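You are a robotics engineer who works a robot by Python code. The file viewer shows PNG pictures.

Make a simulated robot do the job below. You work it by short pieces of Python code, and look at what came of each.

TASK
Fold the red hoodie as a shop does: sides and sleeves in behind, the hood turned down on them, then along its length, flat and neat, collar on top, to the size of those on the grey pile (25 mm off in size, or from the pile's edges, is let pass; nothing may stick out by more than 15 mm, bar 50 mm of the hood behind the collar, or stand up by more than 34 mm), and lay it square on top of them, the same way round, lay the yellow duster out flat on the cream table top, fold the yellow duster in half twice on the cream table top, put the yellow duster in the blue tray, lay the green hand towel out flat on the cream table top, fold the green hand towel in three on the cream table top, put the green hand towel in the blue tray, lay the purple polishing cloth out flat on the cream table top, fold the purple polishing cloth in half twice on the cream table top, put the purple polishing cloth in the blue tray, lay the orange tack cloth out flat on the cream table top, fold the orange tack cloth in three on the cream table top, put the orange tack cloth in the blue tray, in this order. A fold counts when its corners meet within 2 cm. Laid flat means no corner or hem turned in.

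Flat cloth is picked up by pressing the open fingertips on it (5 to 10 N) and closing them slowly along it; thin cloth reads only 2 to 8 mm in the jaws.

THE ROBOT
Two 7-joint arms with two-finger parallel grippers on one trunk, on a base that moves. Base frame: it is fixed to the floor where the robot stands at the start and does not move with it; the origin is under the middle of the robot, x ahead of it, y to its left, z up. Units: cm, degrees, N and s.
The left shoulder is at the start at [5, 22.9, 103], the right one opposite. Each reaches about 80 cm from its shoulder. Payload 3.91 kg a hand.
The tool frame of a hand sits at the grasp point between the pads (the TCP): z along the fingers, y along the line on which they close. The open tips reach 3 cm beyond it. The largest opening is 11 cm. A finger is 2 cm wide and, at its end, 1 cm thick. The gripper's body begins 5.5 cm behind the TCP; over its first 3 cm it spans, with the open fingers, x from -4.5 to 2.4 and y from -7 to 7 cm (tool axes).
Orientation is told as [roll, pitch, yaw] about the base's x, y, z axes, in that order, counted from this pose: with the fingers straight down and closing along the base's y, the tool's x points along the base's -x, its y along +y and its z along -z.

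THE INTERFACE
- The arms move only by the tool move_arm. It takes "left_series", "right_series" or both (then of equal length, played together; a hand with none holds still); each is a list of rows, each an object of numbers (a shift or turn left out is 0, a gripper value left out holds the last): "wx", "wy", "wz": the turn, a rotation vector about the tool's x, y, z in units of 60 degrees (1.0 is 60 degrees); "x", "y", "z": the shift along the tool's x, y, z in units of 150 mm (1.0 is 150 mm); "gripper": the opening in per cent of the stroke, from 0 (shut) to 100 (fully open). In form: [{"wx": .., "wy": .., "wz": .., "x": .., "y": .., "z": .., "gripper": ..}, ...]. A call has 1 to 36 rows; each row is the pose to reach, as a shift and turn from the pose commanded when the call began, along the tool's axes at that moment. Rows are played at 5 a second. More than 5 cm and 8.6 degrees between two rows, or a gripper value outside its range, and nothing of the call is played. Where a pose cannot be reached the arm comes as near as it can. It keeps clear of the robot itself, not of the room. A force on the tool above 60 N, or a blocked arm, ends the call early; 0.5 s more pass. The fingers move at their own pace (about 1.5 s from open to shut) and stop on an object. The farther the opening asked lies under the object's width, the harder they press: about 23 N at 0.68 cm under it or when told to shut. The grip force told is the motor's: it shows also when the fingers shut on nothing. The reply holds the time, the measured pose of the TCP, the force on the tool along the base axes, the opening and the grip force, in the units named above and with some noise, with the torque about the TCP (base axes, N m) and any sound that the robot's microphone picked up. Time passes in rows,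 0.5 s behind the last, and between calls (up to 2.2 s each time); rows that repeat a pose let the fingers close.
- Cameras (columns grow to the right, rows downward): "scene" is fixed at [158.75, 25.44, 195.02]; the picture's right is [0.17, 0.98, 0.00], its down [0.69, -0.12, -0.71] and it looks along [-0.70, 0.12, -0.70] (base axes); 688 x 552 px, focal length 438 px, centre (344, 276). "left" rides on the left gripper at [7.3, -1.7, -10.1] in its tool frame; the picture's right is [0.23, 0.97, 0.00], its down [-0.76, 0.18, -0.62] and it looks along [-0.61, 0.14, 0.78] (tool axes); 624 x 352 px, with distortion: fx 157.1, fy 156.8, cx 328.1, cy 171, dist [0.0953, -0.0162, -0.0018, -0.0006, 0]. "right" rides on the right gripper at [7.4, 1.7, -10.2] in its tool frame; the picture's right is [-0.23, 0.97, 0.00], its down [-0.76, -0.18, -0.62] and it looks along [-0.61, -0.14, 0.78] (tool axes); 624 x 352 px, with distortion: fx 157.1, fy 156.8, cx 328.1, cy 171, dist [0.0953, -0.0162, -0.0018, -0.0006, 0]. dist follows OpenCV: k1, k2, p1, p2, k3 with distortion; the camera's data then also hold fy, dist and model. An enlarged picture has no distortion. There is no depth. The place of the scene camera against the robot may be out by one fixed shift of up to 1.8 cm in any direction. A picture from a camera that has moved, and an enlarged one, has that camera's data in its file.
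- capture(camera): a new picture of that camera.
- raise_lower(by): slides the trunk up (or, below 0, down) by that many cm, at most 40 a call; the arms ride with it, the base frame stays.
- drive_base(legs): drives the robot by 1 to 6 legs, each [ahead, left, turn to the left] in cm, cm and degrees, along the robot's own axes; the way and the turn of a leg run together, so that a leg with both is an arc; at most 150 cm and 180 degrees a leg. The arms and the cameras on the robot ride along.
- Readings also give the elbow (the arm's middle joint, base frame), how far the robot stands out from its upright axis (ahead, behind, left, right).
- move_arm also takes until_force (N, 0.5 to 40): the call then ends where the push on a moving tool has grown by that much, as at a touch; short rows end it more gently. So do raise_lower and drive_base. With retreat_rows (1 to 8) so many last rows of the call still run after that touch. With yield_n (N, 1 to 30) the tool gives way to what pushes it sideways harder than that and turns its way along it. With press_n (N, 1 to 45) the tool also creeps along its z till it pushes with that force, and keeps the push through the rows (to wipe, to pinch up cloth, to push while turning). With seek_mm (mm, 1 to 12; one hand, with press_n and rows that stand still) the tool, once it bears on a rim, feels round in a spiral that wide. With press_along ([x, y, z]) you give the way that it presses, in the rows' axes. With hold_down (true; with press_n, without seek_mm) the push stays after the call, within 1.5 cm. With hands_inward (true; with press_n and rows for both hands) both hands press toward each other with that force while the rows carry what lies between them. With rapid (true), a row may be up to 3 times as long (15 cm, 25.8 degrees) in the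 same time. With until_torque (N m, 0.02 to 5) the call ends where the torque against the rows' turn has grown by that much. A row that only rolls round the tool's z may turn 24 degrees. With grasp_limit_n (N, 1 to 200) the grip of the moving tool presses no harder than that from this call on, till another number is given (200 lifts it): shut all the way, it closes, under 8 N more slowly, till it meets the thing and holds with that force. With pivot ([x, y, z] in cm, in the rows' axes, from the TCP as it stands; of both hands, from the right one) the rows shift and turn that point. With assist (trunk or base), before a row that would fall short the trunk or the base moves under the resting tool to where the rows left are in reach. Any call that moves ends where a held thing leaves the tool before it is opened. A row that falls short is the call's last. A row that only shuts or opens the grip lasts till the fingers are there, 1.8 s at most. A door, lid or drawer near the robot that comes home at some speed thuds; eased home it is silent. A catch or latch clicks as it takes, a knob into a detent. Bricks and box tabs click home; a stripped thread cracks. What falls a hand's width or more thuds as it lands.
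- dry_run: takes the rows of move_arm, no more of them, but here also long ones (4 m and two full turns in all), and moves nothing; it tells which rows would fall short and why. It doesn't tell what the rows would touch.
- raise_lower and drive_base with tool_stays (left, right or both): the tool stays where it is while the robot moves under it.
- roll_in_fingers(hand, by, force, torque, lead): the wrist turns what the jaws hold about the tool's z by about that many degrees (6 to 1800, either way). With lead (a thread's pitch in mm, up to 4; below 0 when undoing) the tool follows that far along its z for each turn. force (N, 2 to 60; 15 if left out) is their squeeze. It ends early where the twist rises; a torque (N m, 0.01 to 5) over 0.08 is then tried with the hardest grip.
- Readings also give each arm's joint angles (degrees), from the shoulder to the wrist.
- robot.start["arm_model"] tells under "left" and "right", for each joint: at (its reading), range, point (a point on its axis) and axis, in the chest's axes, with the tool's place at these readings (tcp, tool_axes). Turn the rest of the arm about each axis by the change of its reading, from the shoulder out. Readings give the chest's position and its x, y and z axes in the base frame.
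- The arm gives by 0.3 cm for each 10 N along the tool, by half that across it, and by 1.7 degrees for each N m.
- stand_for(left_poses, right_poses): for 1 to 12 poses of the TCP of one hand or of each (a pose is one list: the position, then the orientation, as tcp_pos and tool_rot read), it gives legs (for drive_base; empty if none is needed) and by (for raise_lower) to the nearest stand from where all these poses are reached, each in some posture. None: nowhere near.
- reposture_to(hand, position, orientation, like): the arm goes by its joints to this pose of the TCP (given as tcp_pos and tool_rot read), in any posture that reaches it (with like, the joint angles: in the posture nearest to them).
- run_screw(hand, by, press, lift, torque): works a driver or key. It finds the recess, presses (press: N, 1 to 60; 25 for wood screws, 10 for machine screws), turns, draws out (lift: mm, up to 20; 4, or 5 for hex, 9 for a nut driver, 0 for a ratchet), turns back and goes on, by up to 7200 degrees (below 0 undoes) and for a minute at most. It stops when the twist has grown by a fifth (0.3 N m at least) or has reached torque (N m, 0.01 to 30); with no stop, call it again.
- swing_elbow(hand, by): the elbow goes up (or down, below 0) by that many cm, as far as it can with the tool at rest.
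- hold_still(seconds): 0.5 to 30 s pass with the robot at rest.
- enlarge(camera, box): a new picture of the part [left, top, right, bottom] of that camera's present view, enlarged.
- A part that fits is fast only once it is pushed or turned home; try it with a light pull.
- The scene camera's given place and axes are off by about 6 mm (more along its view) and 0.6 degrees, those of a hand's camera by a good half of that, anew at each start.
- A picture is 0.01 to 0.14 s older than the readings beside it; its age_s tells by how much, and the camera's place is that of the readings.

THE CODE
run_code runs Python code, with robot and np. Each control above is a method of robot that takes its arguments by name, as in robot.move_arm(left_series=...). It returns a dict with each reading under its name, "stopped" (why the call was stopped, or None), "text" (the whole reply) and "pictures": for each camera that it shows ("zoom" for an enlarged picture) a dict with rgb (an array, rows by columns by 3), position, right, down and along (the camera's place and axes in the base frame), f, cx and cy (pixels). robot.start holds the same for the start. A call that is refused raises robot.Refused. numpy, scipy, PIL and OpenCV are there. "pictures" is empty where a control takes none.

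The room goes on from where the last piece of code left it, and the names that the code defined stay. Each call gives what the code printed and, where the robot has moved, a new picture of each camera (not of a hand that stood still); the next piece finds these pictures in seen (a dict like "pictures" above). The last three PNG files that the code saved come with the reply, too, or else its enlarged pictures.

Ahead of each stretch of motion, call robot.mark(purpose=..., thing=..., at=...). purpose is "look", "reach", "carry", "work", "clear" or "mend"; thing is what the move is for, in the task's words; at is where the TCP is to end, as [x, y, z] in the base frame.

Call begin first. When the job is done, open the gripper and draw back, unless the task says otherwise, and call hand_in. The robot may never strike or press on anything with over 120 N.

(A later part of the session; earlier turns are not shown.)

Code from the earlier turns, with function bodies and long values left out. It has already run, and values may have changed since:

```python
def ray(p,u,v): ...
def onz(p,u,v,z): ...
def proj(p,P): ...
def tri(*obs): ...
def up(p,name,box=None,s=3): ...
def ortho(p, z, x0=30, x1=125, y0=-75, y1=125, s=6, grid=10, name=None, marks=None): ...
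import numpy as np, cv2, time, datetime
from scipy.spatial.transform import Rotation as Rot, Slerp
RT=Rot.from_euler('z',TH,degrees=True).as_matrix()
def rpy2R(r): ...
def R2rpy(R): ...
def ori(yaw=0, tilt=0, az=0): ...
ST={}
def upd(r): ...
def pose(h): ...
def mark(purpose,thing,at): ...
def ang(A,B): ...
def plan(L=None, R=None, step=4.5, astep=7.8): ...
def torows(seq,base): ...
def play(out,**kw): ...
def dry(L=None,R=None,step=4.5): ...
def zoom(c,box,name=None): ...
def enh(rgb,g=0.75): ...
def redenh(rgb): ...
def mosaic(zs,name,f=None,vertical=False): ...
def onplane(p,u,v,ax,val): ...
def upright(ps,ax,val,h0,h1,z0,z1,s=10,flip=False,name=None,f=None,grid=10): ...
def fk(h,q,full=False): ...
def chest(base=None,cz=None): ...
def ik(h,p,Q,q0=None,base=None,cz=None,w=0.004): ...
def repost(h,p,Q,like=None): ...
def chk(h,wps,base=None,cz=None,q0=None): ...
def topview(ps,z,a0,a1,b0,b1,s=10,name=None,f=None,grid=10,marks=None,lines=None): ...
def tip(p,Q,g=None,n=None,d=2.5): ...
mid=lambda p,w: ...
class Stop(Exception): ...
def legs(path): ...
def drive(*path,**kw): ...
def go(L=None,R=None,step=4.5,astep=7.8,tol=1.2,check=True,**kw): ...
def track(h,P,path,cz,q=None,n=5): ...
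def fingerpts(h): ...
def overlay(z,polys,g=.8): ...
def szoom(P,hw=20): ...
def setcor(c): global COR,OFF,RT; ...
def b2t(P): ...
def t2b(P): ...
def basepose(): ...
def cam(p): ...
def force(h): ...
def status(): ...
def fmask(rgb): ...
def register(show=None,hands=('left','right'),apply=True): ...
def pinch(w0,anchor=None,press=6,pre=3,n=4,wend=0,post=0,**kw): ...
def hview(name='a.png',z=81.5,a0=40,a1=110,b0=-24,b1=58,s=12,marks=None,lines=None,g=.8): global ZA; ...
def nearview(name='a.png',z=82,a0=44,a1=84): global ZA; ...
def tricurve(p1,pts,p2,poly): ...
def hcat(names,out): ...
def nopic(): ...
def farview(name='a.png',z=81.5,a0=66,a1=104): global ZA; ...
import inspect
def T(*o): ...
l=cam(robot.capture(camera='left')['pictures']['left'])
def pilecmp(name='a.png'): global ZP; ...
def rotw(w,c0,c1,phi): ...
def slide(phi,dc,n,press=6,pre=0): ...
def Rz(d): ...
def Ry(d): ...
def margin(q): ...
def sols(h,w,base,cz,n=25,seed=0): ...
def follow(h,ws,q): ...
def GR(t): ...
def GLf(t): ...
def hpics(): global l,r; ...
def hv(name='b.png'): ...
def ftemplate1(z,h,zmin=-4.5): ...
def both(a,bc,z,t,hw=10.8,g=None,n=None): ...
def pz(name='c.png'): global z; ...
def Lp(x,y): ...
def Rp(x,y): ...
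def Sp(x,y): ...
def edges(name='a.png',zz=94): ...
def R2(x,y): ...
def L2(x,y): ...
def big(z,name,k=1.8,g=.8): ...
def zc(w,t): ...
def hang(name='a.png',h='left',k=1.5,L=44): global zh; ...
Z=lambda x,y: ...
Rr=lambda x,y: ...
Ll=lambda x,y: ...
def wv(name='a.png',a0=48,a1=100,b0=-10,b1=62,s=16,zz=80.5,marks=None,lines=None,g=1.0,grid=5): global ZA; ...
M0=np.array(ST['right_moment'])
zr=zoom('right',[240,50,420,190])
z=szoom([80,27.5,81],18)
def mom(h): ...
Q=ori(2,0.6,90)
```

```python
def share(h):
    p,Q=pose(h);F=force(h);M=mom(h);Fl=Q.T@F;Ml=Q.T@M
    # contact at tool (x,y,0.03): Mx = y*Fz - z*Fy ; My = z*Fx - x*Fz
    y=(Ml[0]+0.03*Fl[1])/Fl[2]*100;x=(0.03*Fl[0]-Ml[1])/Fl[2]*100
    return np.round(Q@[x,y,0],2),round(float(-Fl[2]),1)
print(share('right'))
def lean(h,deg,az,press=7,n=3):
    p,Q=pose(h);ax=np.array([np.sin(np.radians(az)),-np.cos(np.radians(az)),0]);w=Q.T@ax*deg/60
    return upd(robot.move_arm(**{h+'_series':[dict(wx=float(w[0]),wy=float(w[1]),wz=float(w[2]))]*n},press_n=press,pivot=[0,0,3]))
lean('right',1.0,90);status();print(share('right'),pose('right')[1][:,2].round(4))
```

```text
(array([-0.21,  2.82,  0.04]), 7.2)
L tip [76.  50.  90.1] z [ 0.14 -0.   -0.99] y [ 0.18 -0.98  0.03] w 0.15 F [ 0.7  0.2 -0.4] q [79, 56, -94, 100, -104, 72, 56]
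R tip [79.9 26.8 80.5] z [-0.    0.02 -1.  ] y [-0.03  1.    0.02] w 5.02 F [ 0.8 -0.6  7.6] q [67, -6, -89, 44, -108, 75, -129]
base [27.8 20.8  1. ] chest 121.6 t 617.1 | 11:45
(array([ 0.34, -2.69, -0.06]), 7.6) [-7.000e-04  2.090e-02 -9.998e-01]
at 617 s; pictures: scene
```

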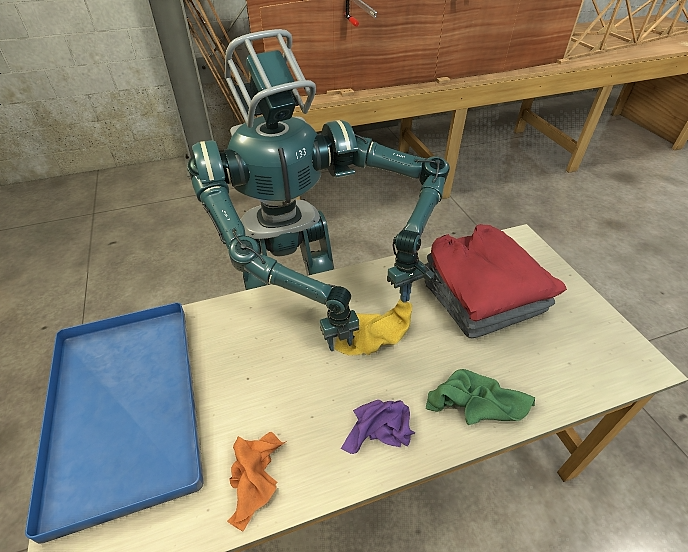

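```python
def epinch(spec,press=7,pre=0,n=8,add=0.8,post=0):
    # spec: hand -> (opening, unit vector from the outer finger to the inner one); the inner finger stays
    a={}
    for h,(w,u) in spec.items():
        Q=pose(h)[1];u=np.asarray(u,float);u=u/np.linalg.norm(u);ax=np.array([u[1],-u[0],0]);rows=[]
        for x in [w]*pre+list(np.linspace(w,0,n+1)[1:])+[0]*post:
            d=Q.T@(u*(w-max(x,0.3))/2)/15;wv_=Q.T@ax*add*(1-x/w)/60
            rows.append(dict(gripper=float(x/11*100),x=float(d[0]),y=float(d[1]),z=float(d[2]),wx=float(wv_[0]),wy=float(wv_[1]),wz=float(wv_[2])))
        a[h+'_series']=rows
    return upd(robot.move_arm(**a,press_n=press))
epinch({'right':(5,[-0.035,1,0])});status();print(share('right'))
hpics();zr=zoom('right',[270,90,400,180]);big(zr,'b.png',1.5,1.0)
z=szoom([80,28.5,81],18);big(z,'a.png',1.2,1.0)
```

```text
L tip [76.  50.  90.1] z [ 0.14 -0.   -0.99] y [ 0.18 -0.98  0.03] w 0.15 F [ 0.1  0.2 -0.3] q [79, 56, -94, 100, -104, 72, 56]
R tip [79.9 29.1 80.7] z [-0.    0.03 -1.  ] y [-0.03  1.    0.03] w 0.6 F [-0.4 -2.3  7.2] q [67, -11, -89, 38, -107, 74, -130]
base [27.8 20.8  1. ] chest 121.57 t 619.2 | 11:45
(array([0.  , 0.44, 0.02]), 7.3)
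at 619 s; pictures: scene, right, b.png, a.png
```

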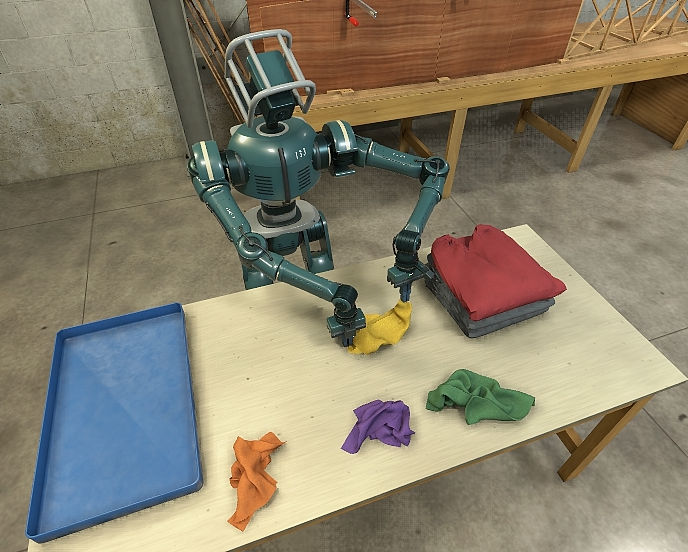

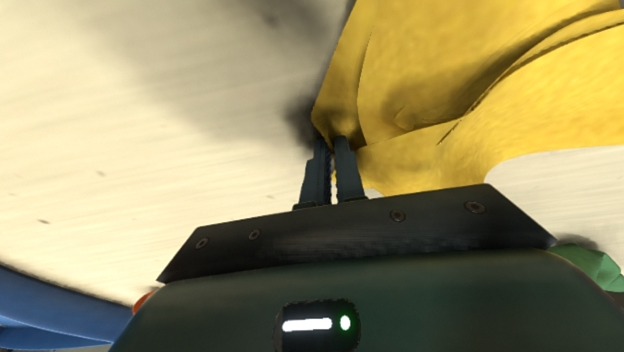

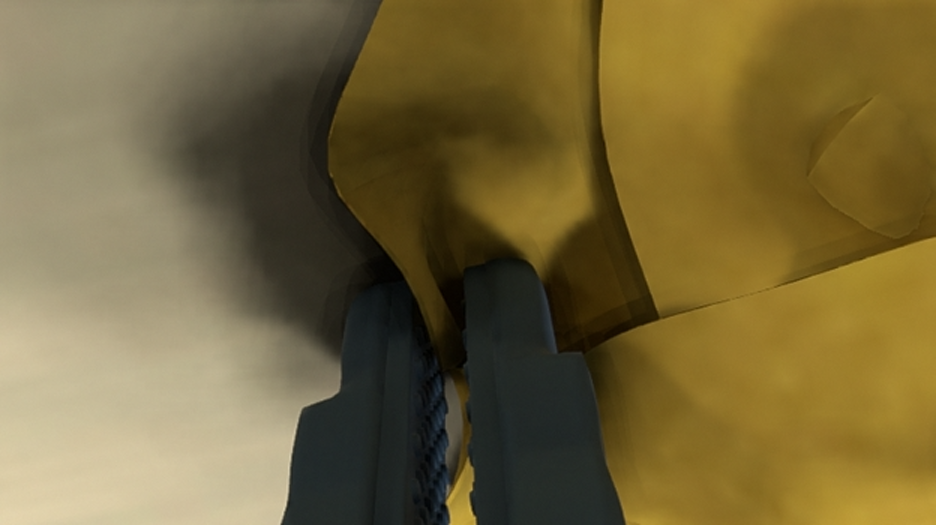

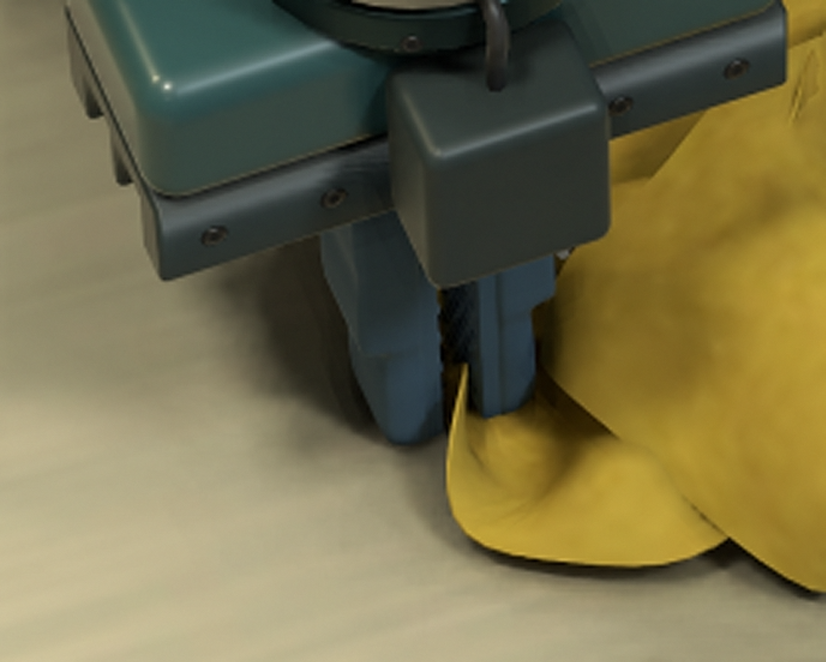

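```python
mark('carry','yellow duster: hang it from its corner',[78,16,128])
Lw=[tip((76,50,90),ori(190,8,0),4,2),tip((74,53,98),ori(165,25,-50),4),tip((70,48,102),ori(135,50,-62),4),tip((69,40,100),ori(118,74,-65),4)]
Rw=[tip((79.8,29,83),ori(2,2,90),0,2),tip((79,27,97),ori(-5,8,30),0),tip((78,20,114),ori(-20,20,10),0),tip((78,16,126),ori(-30,30,10),0)]
chk('left',Lw);chk('right',Rw)
go(L=Lw,R=Rw);status()
hang(h='right',L=47);hpics();big(l,'b.png',2,1.0)
```

```text
l [76. 50. 92.] [  79   56  -94  100 -104   72   55] err 0.0 elbow [ 51.  69. 118.]
l [ 73.  54. 100.] [ 80  76 -86 107 -85  62  13] err 0.0 elbow [ 41.  74. 120.]
l [ 69.  50. 104.] [ 75  87 -86 116 -57  43 -37] err 0.0 elbow [ 35.  75. 121.]
l [ 68.  42. 101.] [  46   81  -74  117  -13   26 -102] err 0.0 elbow [ 37.  74. 117.]
r [80. 29. 85.] [  69   -9  -88   45 -107   77 -127] err 0.0 elbow [ 62.   5. 111.]
r [79. 27. 99.] [  80    4  -82   74 -106   88 -106] err 0.0 elbow [ 64.  -2. 117.]
r [ 77.  20. 116.] [  94   17  -72   94 -103  101  -86] err 0.0 elbow [ 64.  -9. 124.]
r [ 77.  16. 128.] [ 104   22  -65   95 -101  106  -80] err 0.0 elbow [ 62. -11. 130.]
L tip [69.2 40.2 99.9] z [ 0.41 -0.87 -0.27] y [-0.9  -0.43  0.05] w 3.95 F [ 0.1  0.4 -0.5] q [55, 80, -83, 117, -10, 26, -104]
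R tip [ 78.1  15.8 125.7] z [ 0.49  0.09 -0.87] y [0.41 0.85 0.32] w 0.23 F [ 1.2  0.9 -0.4] q [109, 24, -71, 94, -96, 101, -80]
base [27.8 20.8  1. ] chest 121.35 t 622.9 | 11:46
at 625 s; pictures: scene, right, left, a.png, b.png
```

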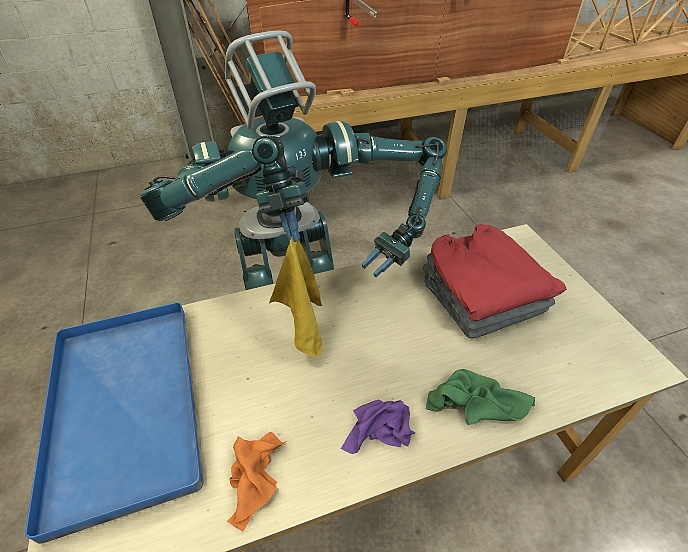

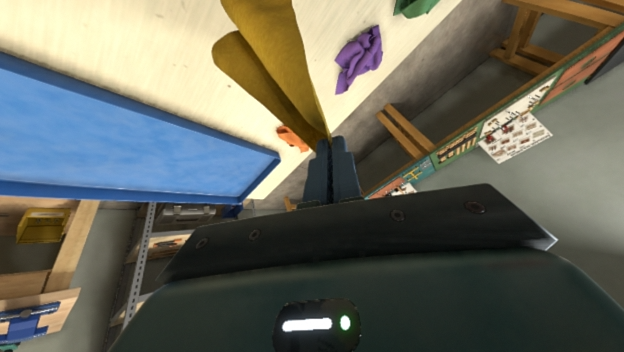

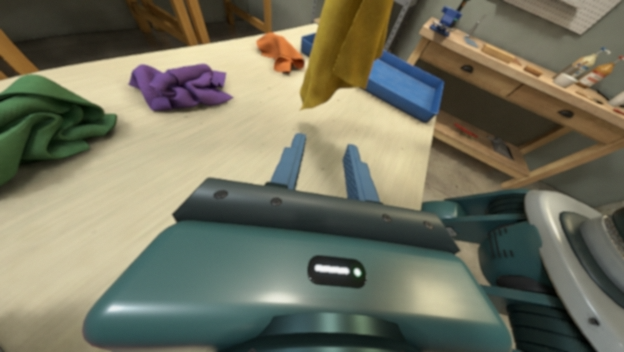

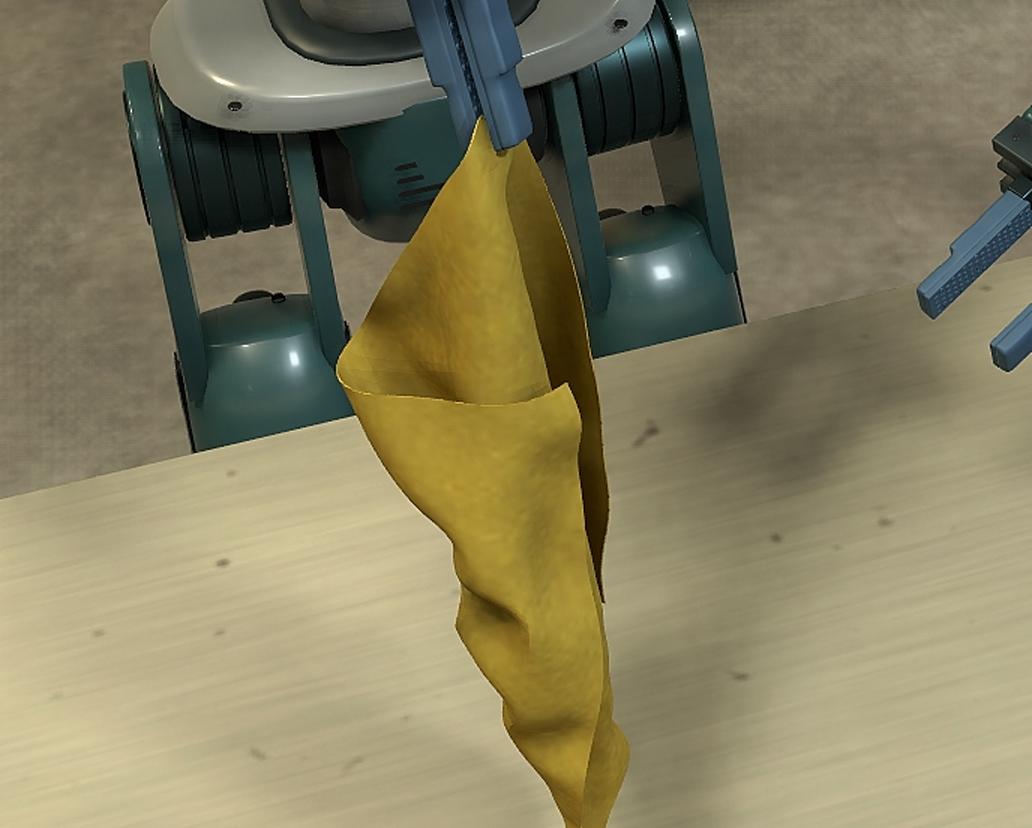

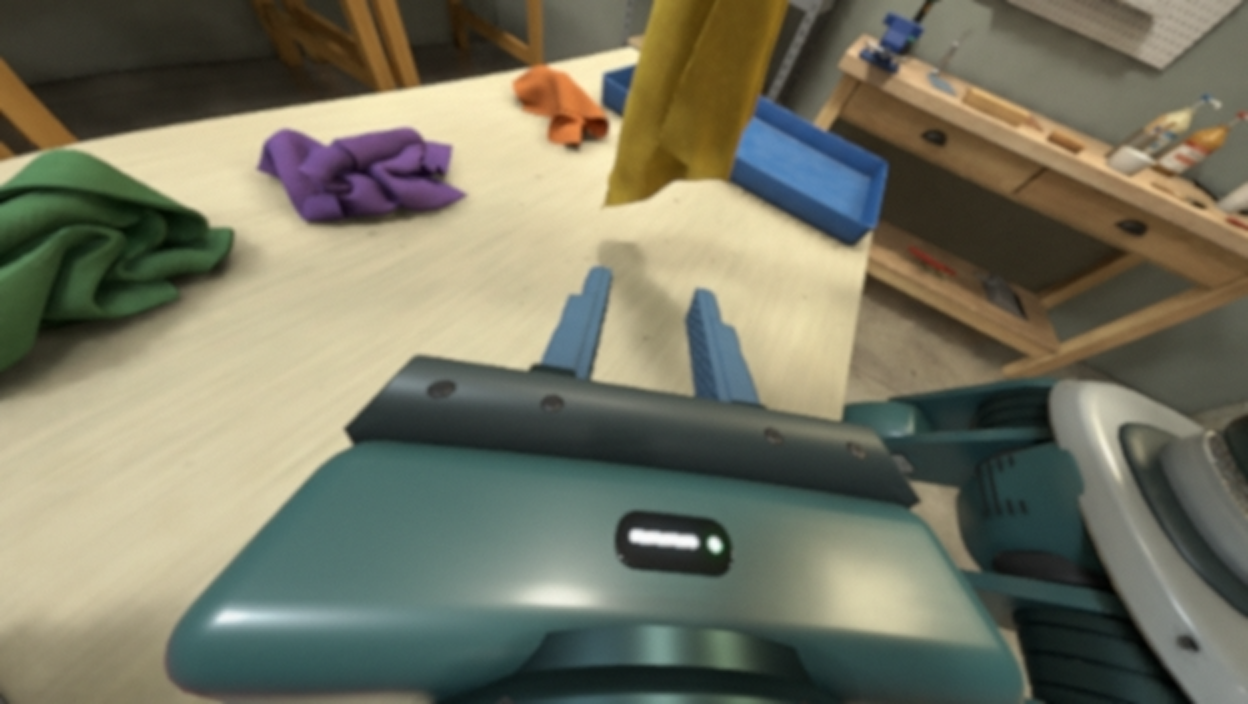

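```python
upd(robot.hold_still(seconds=2.0))
z=zoom('scene',[225,232,385,360]);big(z,'a.png',1.9,1.1)
zl=zoom('left',[270,0,430,120]);big(zl,'b.png',1.6,.9)
zr=zoom('right',[190,0,370,150]);big(zr,'c.png',1.6,.9)
```

```text
at 629 s; pictures: scene, a.png, b.png, c.png
```

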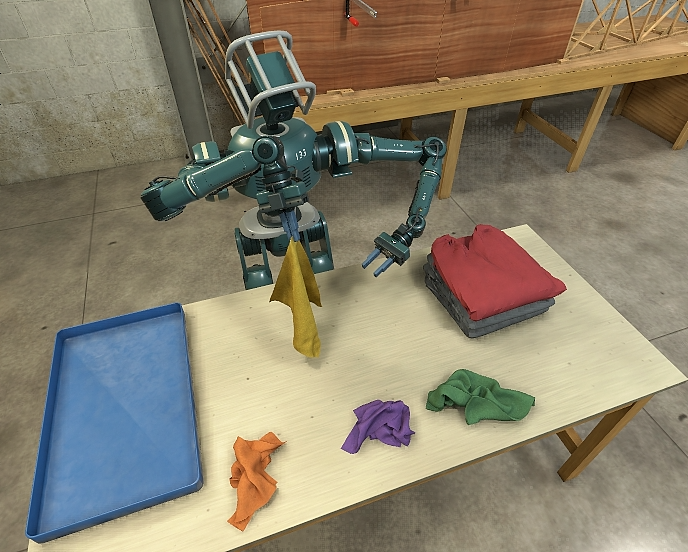

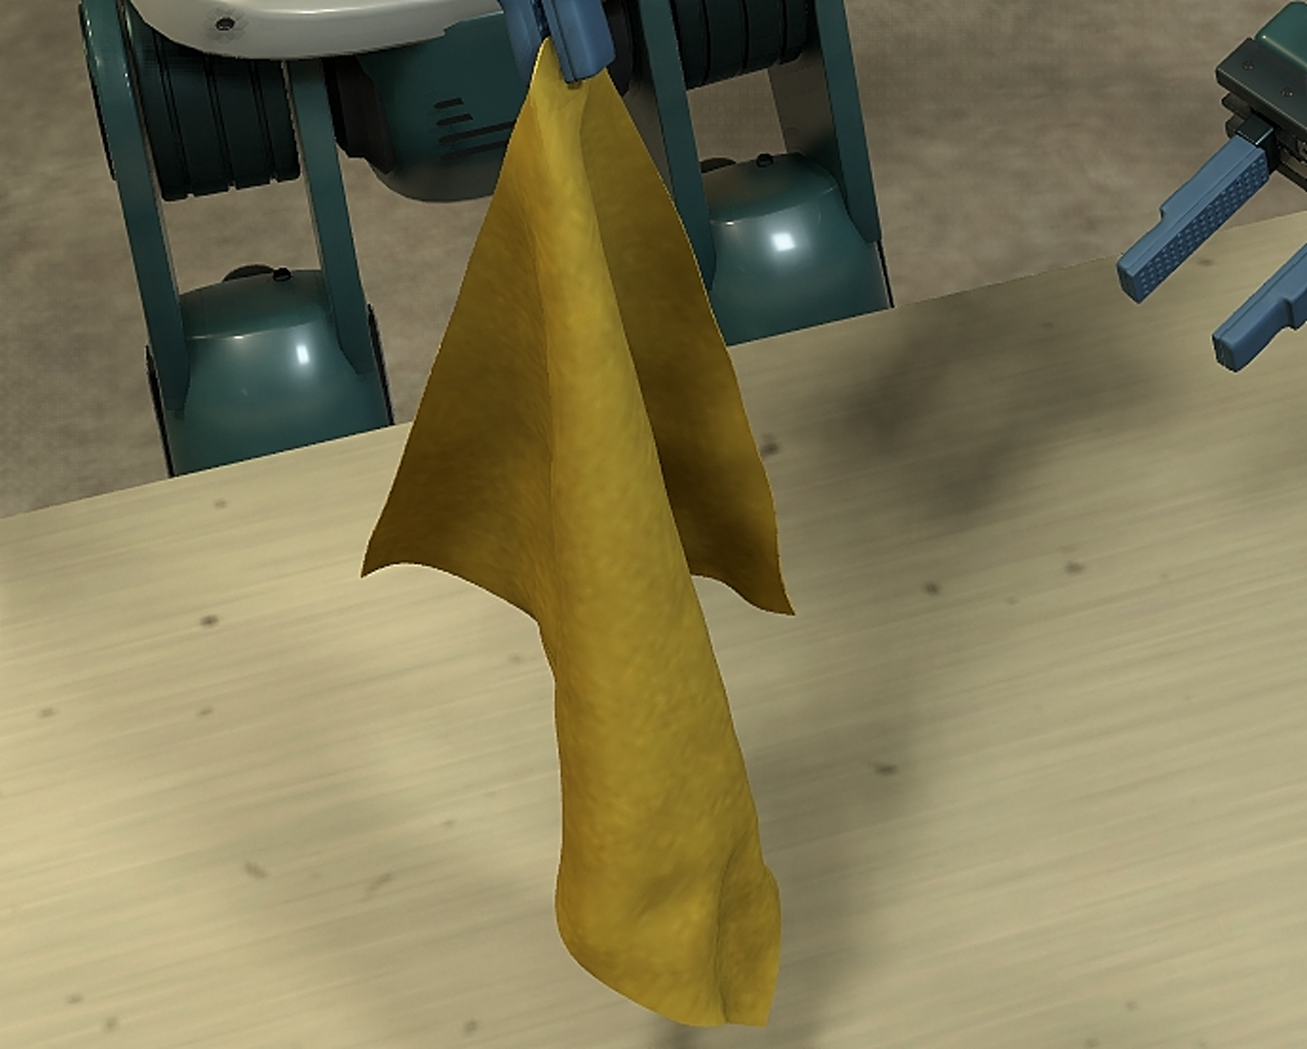

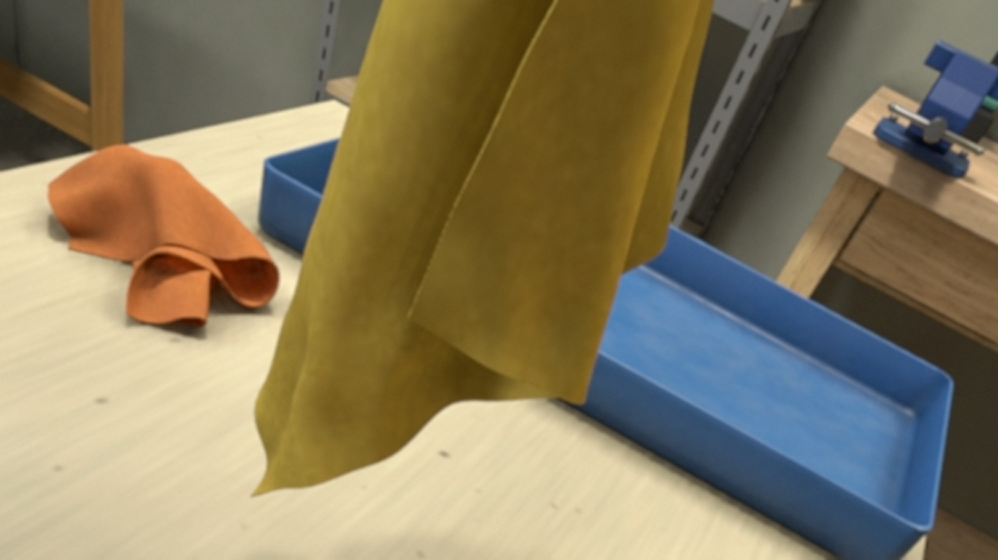

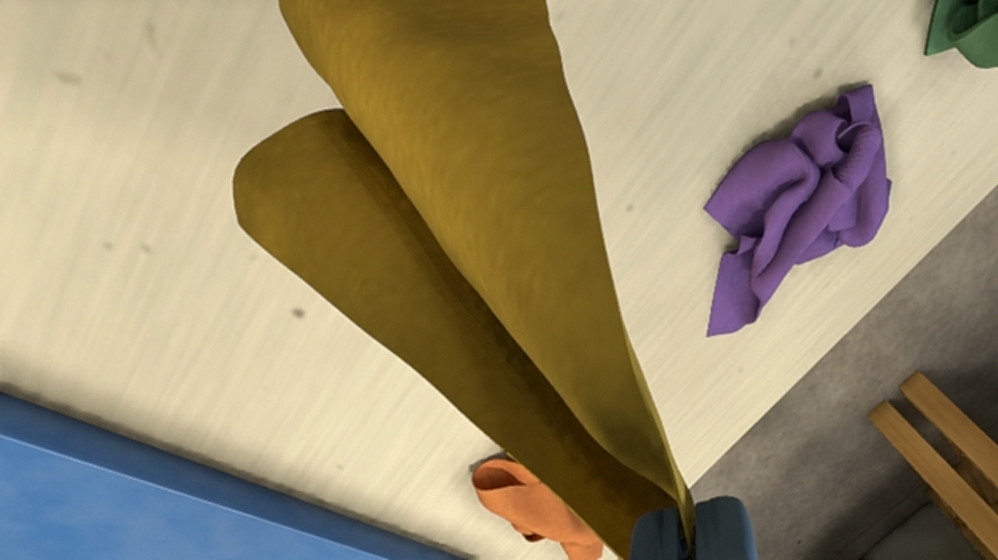

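```python
Z=lambda x,y:(z,x/1.9,y/1.9);Ll=lambda x,y:(zl,x/1.6,y/1.6)
B,e=tri(Z(795,613),Ll(410,320));print(B.round(1),e,np.linalg.norm(B-(pose('right')[0]+3*pose('right')[1][:,2])))
print(tri(Z(767,1025),Ll(253,495)))
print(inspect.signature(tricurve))
# flap's bottom edge: points along it in the left picture against the scene curve
cur=[(795,613),(760,607),(735,590),(715,578),(692,574)]
for pt in[(450,345),(490,368),(540,388),(585,403)]:
    best=min((tri(Z(*(np.array(cur[i])*(1-s)+np.array(cur[i+1])*s)),Ll(*pt)) for i in range(4) for s in np.linspace(0,1,8)),key=lambda x:x[1][0]);print(pt,best[0].round(1),best[1])
print(zl['position'])
```

```text
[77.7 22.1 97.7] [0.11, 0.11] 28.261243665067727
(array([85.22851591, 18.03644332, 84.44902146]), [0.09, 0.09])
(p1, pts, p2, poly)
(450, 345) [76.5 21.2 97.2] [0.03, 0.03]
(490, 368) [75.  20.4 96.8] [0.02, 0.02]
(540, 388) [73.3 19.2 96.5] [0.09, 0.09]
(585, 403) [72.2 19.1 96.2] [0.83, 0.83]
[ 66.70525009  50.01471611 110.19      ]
at 629 s; pictures: none, as the robot has not moved
```

```python
az=250;Q=ori(az-180,72,az);P=np.array([76.5,21.3,99.2]);u=Q[:,2]
W=[tip(P-12*u+[0,0,0],ori(85,72,265),4.2),tip(P-5*u,Q,4.2)]
chk('left',W+[tip(P+u,Q)]);d=dry(L=W+[tip(P+u,Q)])
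mark('reach','yellow duster: second corner',P-1.5*u)
if 'every row' in d['text']:
    go(L=W,check=False);status()
    zl=zoom('left',[230,0,430,180]);big(zl,'b.png',1.8,.9)
    z=zoom('scene',[275,262,365,334]);big(z,'a.png',1.5,1.0)
```

```text
l [ 81.  34. 104.] [ 76  44 -89  72 -21  65 -95] err 0.0 elbow [ 55.  64. 116.]
l [ 79.  28. 102.] [ 75  31 -91  62 -23  76 -99] err 0.0 elbow [ 59.  58. 114.]
l [ 77.  23. 100.] [ 73  27 -92  66 -24  67 -98] err 0.0 elbow [ 60.  57. 113.]
dry 8 rows: every row is in reach
L tip [ 78.   25.7 100.9] z [-0.33 -0.9  -0.3 ] y [-0.94  0.34  0.  ] w 4.18 F [ 0.8  0.5 -0.7] q [74, 30, -87, 61, -26, 77, -98]
R tip [ 78.   15.8 125.6] z [ 0.49  0.09 -0.87] y [0.41 0.85 0.32] w 0.23 F [-0.2  0.2 -0.2] q [110, 25, -72, 94, -96, 100, -80]
base [27.8 20.8  1. ] chest 121.34 t 630.2 | 11:47
at 631 s; pictures: scene, left, b.png, a.png
```

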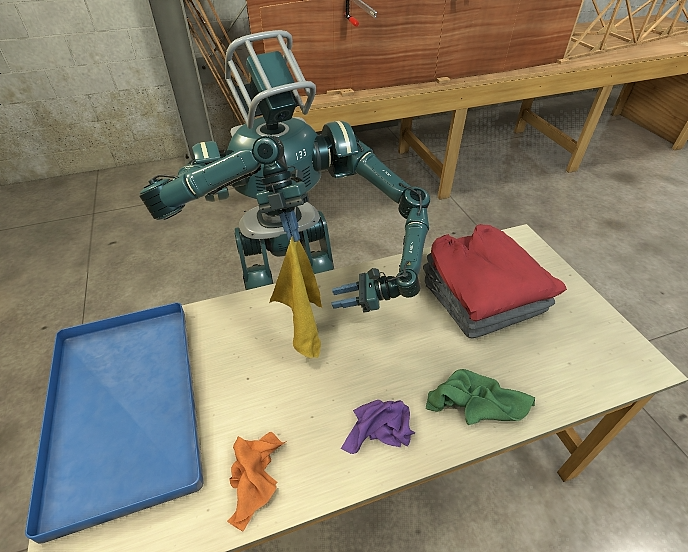

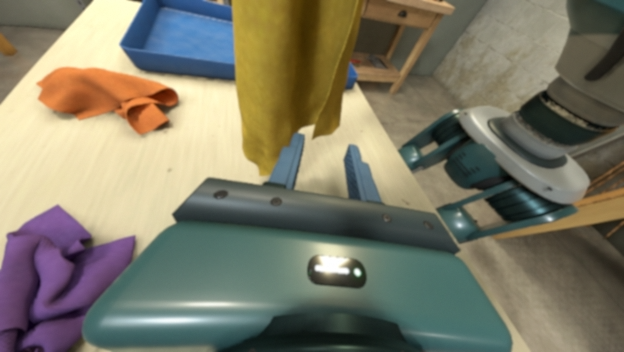

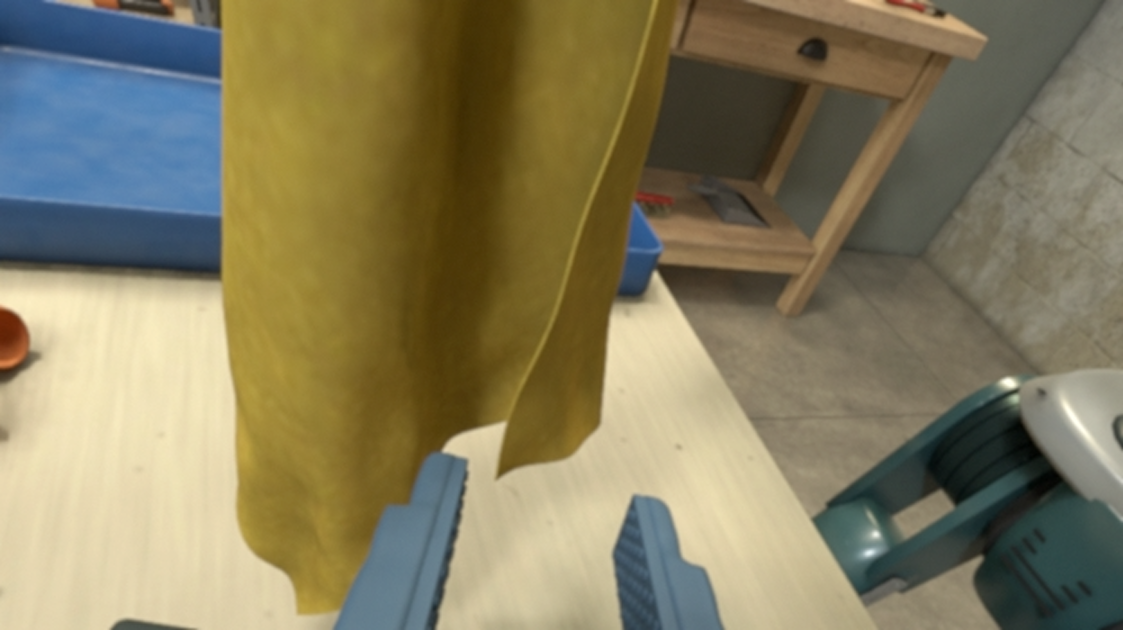

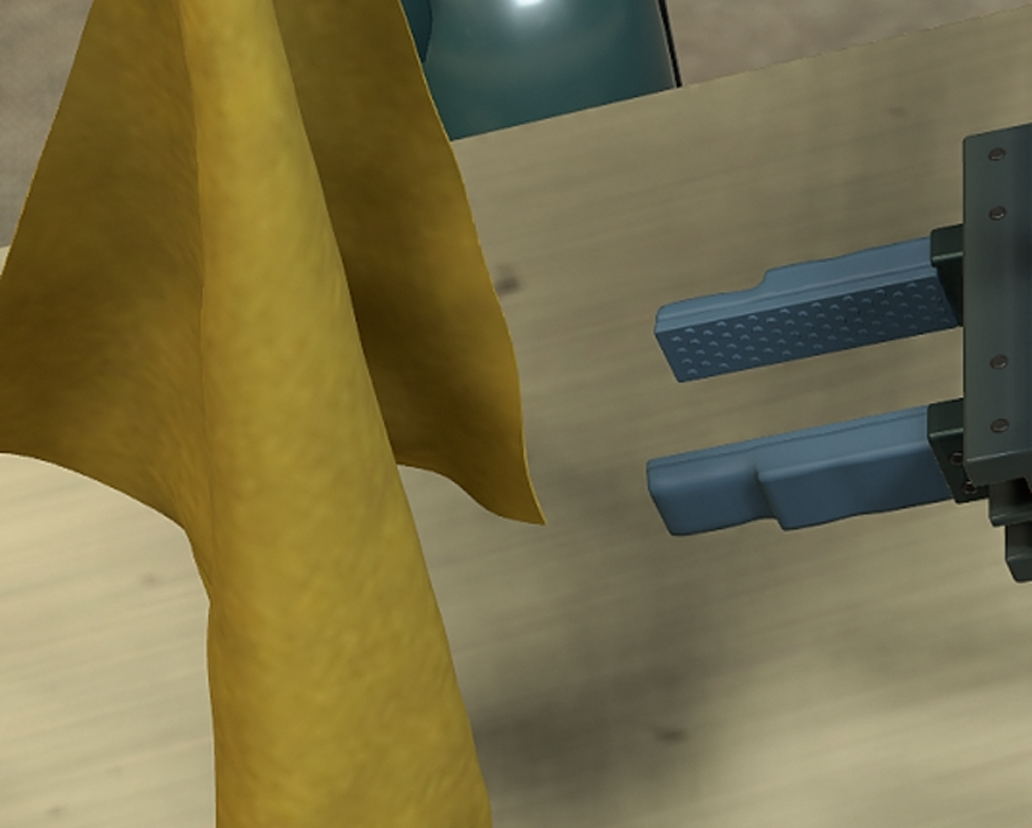

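```python
B2,e=tri((z,545/1.5,524/1.5),(zl,497/1.8,478/1.8));print(B2.round(1),e)
P=P+(B2-B)*0.7+[0.2,0,-0.3]
go(L=[tip(P+0.9*u,Q,4.2,2),(None,None,2,1),(None,None,0,2)],check=False);status()
zl=zoom('left',[250,40,410,180]);big(zl,'b.png',1.5,.9)
z=zoom('scene',[275,262,365,334]);big(z,'a.png',1.3,1.0)
```

```text
[78.2 21.9 98. ] [0.04, 0.04]
L tip [76.8 20.2 98.8] z [-0.33 -0.89 -0.31] y [-0.94  0.35 -0.01] w 0.18 F [-0.5  0.5  0.5] q [72, 25, -89, 63, -26, 69, -98]
R tip [ 78.   15.8 125.6] z [ 0.49  0.09 -0.87] y [0.41 0.85 0.32] w 0.23 F [-0.5 -0.  -1.3] q [110, 25, -72, 94, -96, 100, -80]
base [27.8 20.8  1. ] chest 121.3 t 637.4 | 11:48
at 637 s; pictures: scene, left, b.png, a.png
```

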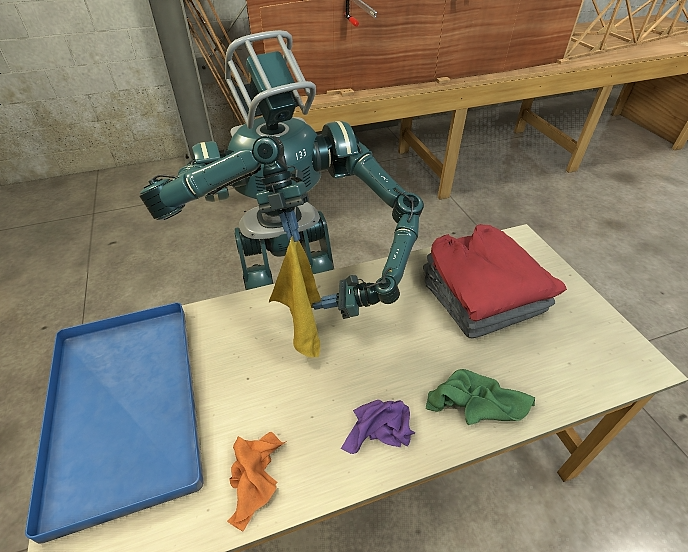

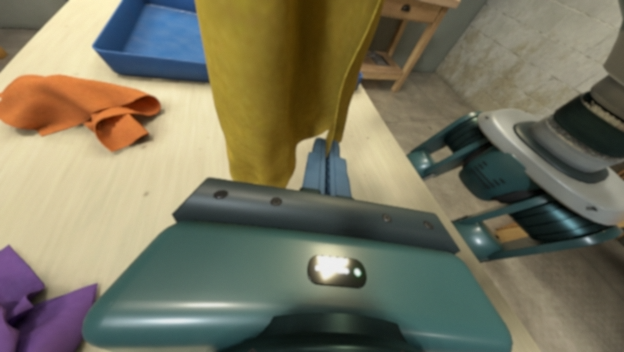

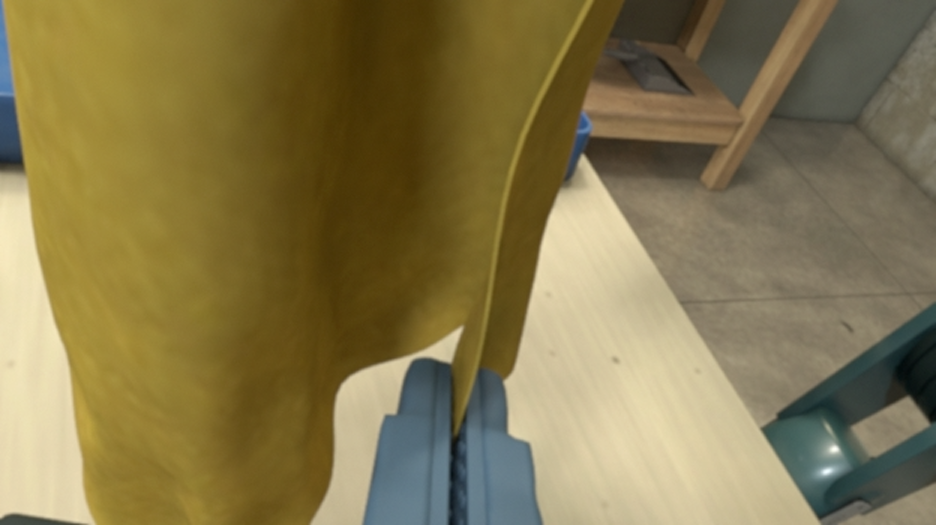

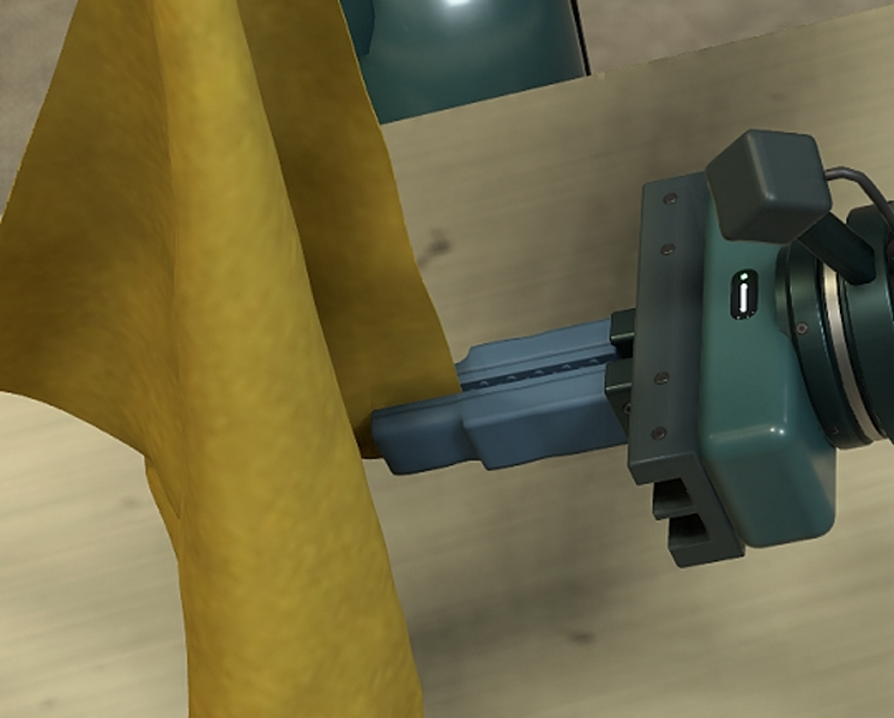

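```python
mark('work','yellow duster: lay it out flat',[57,35,83])
def T(h): 
    p,Q=pose(h);return p+2.5*Q[:,2]
l0,r0=T('left'),T('right');QL0,QR0=pose('left')[1],pose('right')[1]
def slerp(A,B,s): return A@Rot.from_rotvec(Rot.from_matrix(A.T@B).as_rotvec()*s).as_matrix()
def swing(l1,r1,QL1,QR1,n=6,slack=0.6):
    l0,r0=T('left'),T('right');QL0,QR0=pose('left')[1],pose('right')[1]
    l1=np.array(l1,float);r1=np.array(r1,float)
    d0,d1=l0-r0,l1-r1;Lw=[];Rw=[]
    for s in np.arange(1,n+1)/n:
        c=(l0+r0)/2*(1-s)+(l1+r1)/2*s;d=d0/np.linalg.norm(d0)*(1-s)+d1/np.linalg.norm(d1)*s;d/=np.linalg.norm(d)
        Ln=np.linalg.norm(d0)*(1-s)+np.linalg.norm(d1)*s-slack*np.sin(np.pi*s)
        Lw.append(tip(c+d*Ln/2,slerp(QL0,QL1,s)));Rw.append(tip(c-d*Ln/2,slerp(QR0,QR1,s)))
    return Lw,Rw
Lw,Rw=swing([83,34.4,116],[83,7.6,116.5],ori(90,18,-20),ori(-90,26,48))
chk('left',Lw[1::2]);chk('right',Rw[1::2])
d=dry(L=Lw,R=Rw)
if 'every row' in d['text']:
    go(L=Lw,R=Rw,check=False);status()
    z=zoom('scene',[235,225,415,369]);big(z,'a.png',1.5,1.0)
```

```text
l [ 79.  28. 104.] [ 89  37 -98  81 -42  59 -77] err 0.0 elbow [ 58.  61. 121.]
l [ 81.  33. 111.] [ 109   39 -106   88  -58   63  -55] err 0.0 elbow [ 56.  62. 129.]
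l [ 82.  35. 118.] [ 124   30 -112   86  -70   73  -40] err 0.0 elbow [ 56.  58. 136.]
r [ 79.  11. 127.] [107  30 -70  92 -92  99 -67] err 0.0 elbow [ 60. -16. 130.]
r [ 81.   8. 123.] [100  37 -69  92 -90  94 -53] err 0.0 elbow [ 59. -19. 127.]
r [ 82.   7. 119.] [ 94  40 -69  91 -89  88 -38] err 0.0 elbow [ 59. -20. 124.]
dry 12 rows: every row is in reach
L tip [ 83.1  34.6 115.9] z [ 0.29 -0.11 -0.95] y [-0.96 -0.02 -0.29] w 0.18 F [ 1.1 -0.9 -0.8] q [126, 29, -116, 86, -67, 71, -41]
R tip [ 83.1   7.6 116.5] z [ 0.29  0.33 -0.9 ] y [ 0.95 -0.05  0.29] w 0.23 F [0.4 0.6 0.5] q [93, 40, -68, 89, -89, 88, -38]
base [27.8 20.8  1. ] chest 121.04 t 640.3 | 11:48
at 641 s; pictures: scene, right, left, a.png
```

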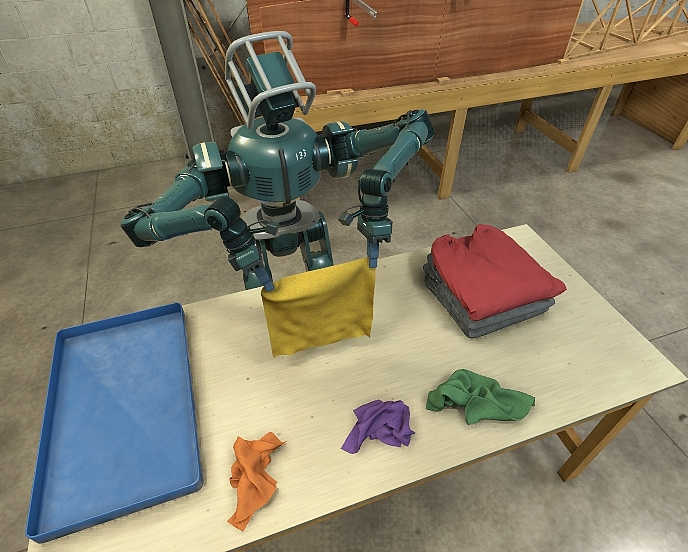

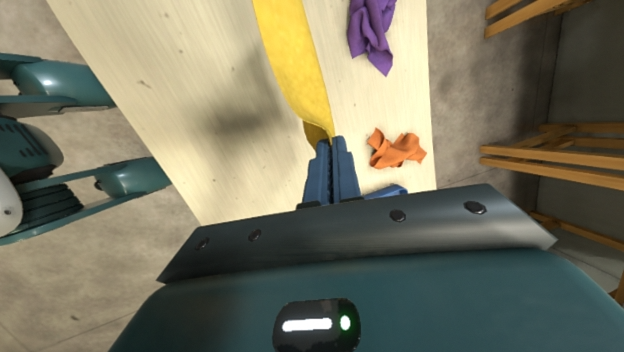

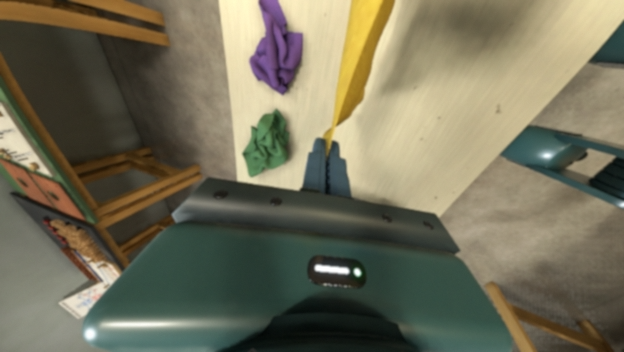

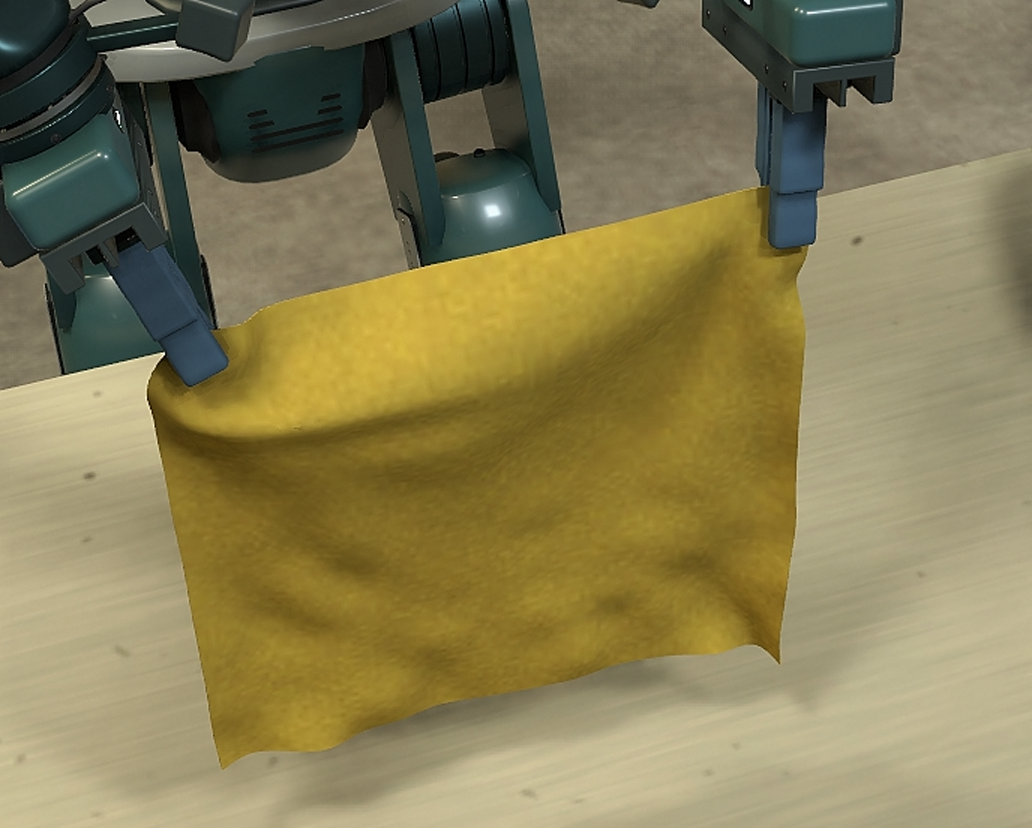

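```python
def lr(a,z,t,bc=21,hw=13.4,g=None,n=None,sl=6,sr=16):
    return tip((a,bc+hw,z),Ry(-t)@ori(90,sl,-90),g,n),tip((a,bc-hw,z),Ry(-t)@ori(-90,sr,90),g,n)
W=[lr(91,112,25),lr(88.5,107.5,25),lr(74,95,30),lr(61.5,84.5,36),lr(59,82,38)]
Wo=[lr(59,82.3,38,g=1.6,n=2),lr(56,84,36,g=2.5),lr(56,92,15,g=5)]
chk('left',[w[0] for w in W+Wo])
d=dry(L=[w[0] for w in W+Wo],R=[w[1] for w in W+Wo])
if 'every row' in d['text']:
    go(L=[w[0] for w in W],R=[w[1] for w in W],check=False,step=3);status()
    wv(a0=50,a1=96,b0=-4,b1=46,s=20)
```

```text
l [ 90.  35. 114.] [ 118   24 -118   74  -74   61  -46] err 0.0 elbow [ 58.  55. 134.]
l [ 87.  35. 110.] [ 117   27 -121   85  -80   55  -38] err 0.0 elbow [ 58.  57. 133.]
l [73. 35. 97.] [ 104   41 -121  123 -127   58    4] err 0.0 elbow [ 56.  63. 126.]
l [60. 35. 87.] [  95   22 -144  136 -161   73   48] err 2.0 elbow [ 61.  55. 122.]
l [57. 35. 84.] [  89   16 -144  135 -161   81   52] err 3.8 elbow [ 62.  52. 119.]
l [57. 35. 84.] [  89   16 -144  135 -161   81   52] err 3.7 elbow [ 62.  52. 119.]
l [55. 35. 86.] [  89   15 -144  141 -161   86   55] err 3.1 elbow [ 63.  51. 119.]
l [55. 35. 94.] [ 110   33 -134  141 -122   56   24] err 2.8 elbow [ 58.  60. 129.]
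dry 20 rows: left hand would fall short: row 13, 14, 15, 16, 17, 18, 19, 20 (row 13: joint 3, 5 at its end (1 is at the shoulder); short by 1.9 cm and 1.0 degrees; the last pose is in reach with the trunk moved by 5.0 cm; with assist the robot looks for a place from which the rows are in reach)
right hand would fall short: row 13, 14, 15, 16, 17, 18, 19, 20 (row 13: joint 5 at its end (1 is at the shoulder); short by 3.9 cm and 1.0 degrees; the last pose is in reach with the trunk moved by 5.0 cm; with assist the robot looks for a place from which the rows are in reach)
at 643 s; pictures: scene
```

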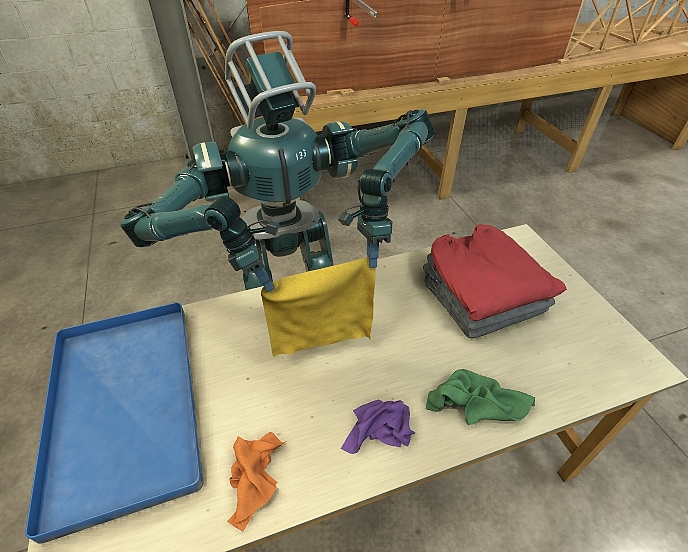

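```python
W=[lr(92,112,25),lr(89.5,107.5,25),lr(75.5,95,22),lr(63,84.5,15,sr=10,sl=3),lr(60.5,81.5,14,sr=8,sl=2)]
Wo=[lr(59.3,81.8,12,g=3,n=2,sr=8,sl=2),lr(56,82.2,8,g=3,sr=6,sl=2),lr(58,91,5,g=5,sr=3,sl=2)]
d=dry(L=[w[0] for w in W+Wo],R=[w[1] for w in W+Wo])
if 'every row' in d['text']:
    go(L=[w[0] for w in W],R=[w[1] for w in W],check=False,step=3);status()
    wv(a0=50,a1=96,b0=-4,b1=46,s=20)
```

```text
dry 21 rows: every row is in reach
L tip [60.2 34.4 81.5] z [ 0.24 -0.03 -0.97] y [-0.97 -0.01 -0.24] w 0.18 F [-0.2  0.1  0.7] q [84, 35, -127, 127, -137, 63, 18]
R tip [60.6  7.5 81.5] z [ 0.24  0.14 -0.96] y [ 0.97 -0.    0.24] w 0.23 F [-0.1  0.3  2.1] q [54, 51, -94, 129, -142, 70, -5]
base [27.8 20.8  1. ] chest 121.09 t 647.6 | 11:49
at 648 s; pictures: scene, right, left, a.png
```

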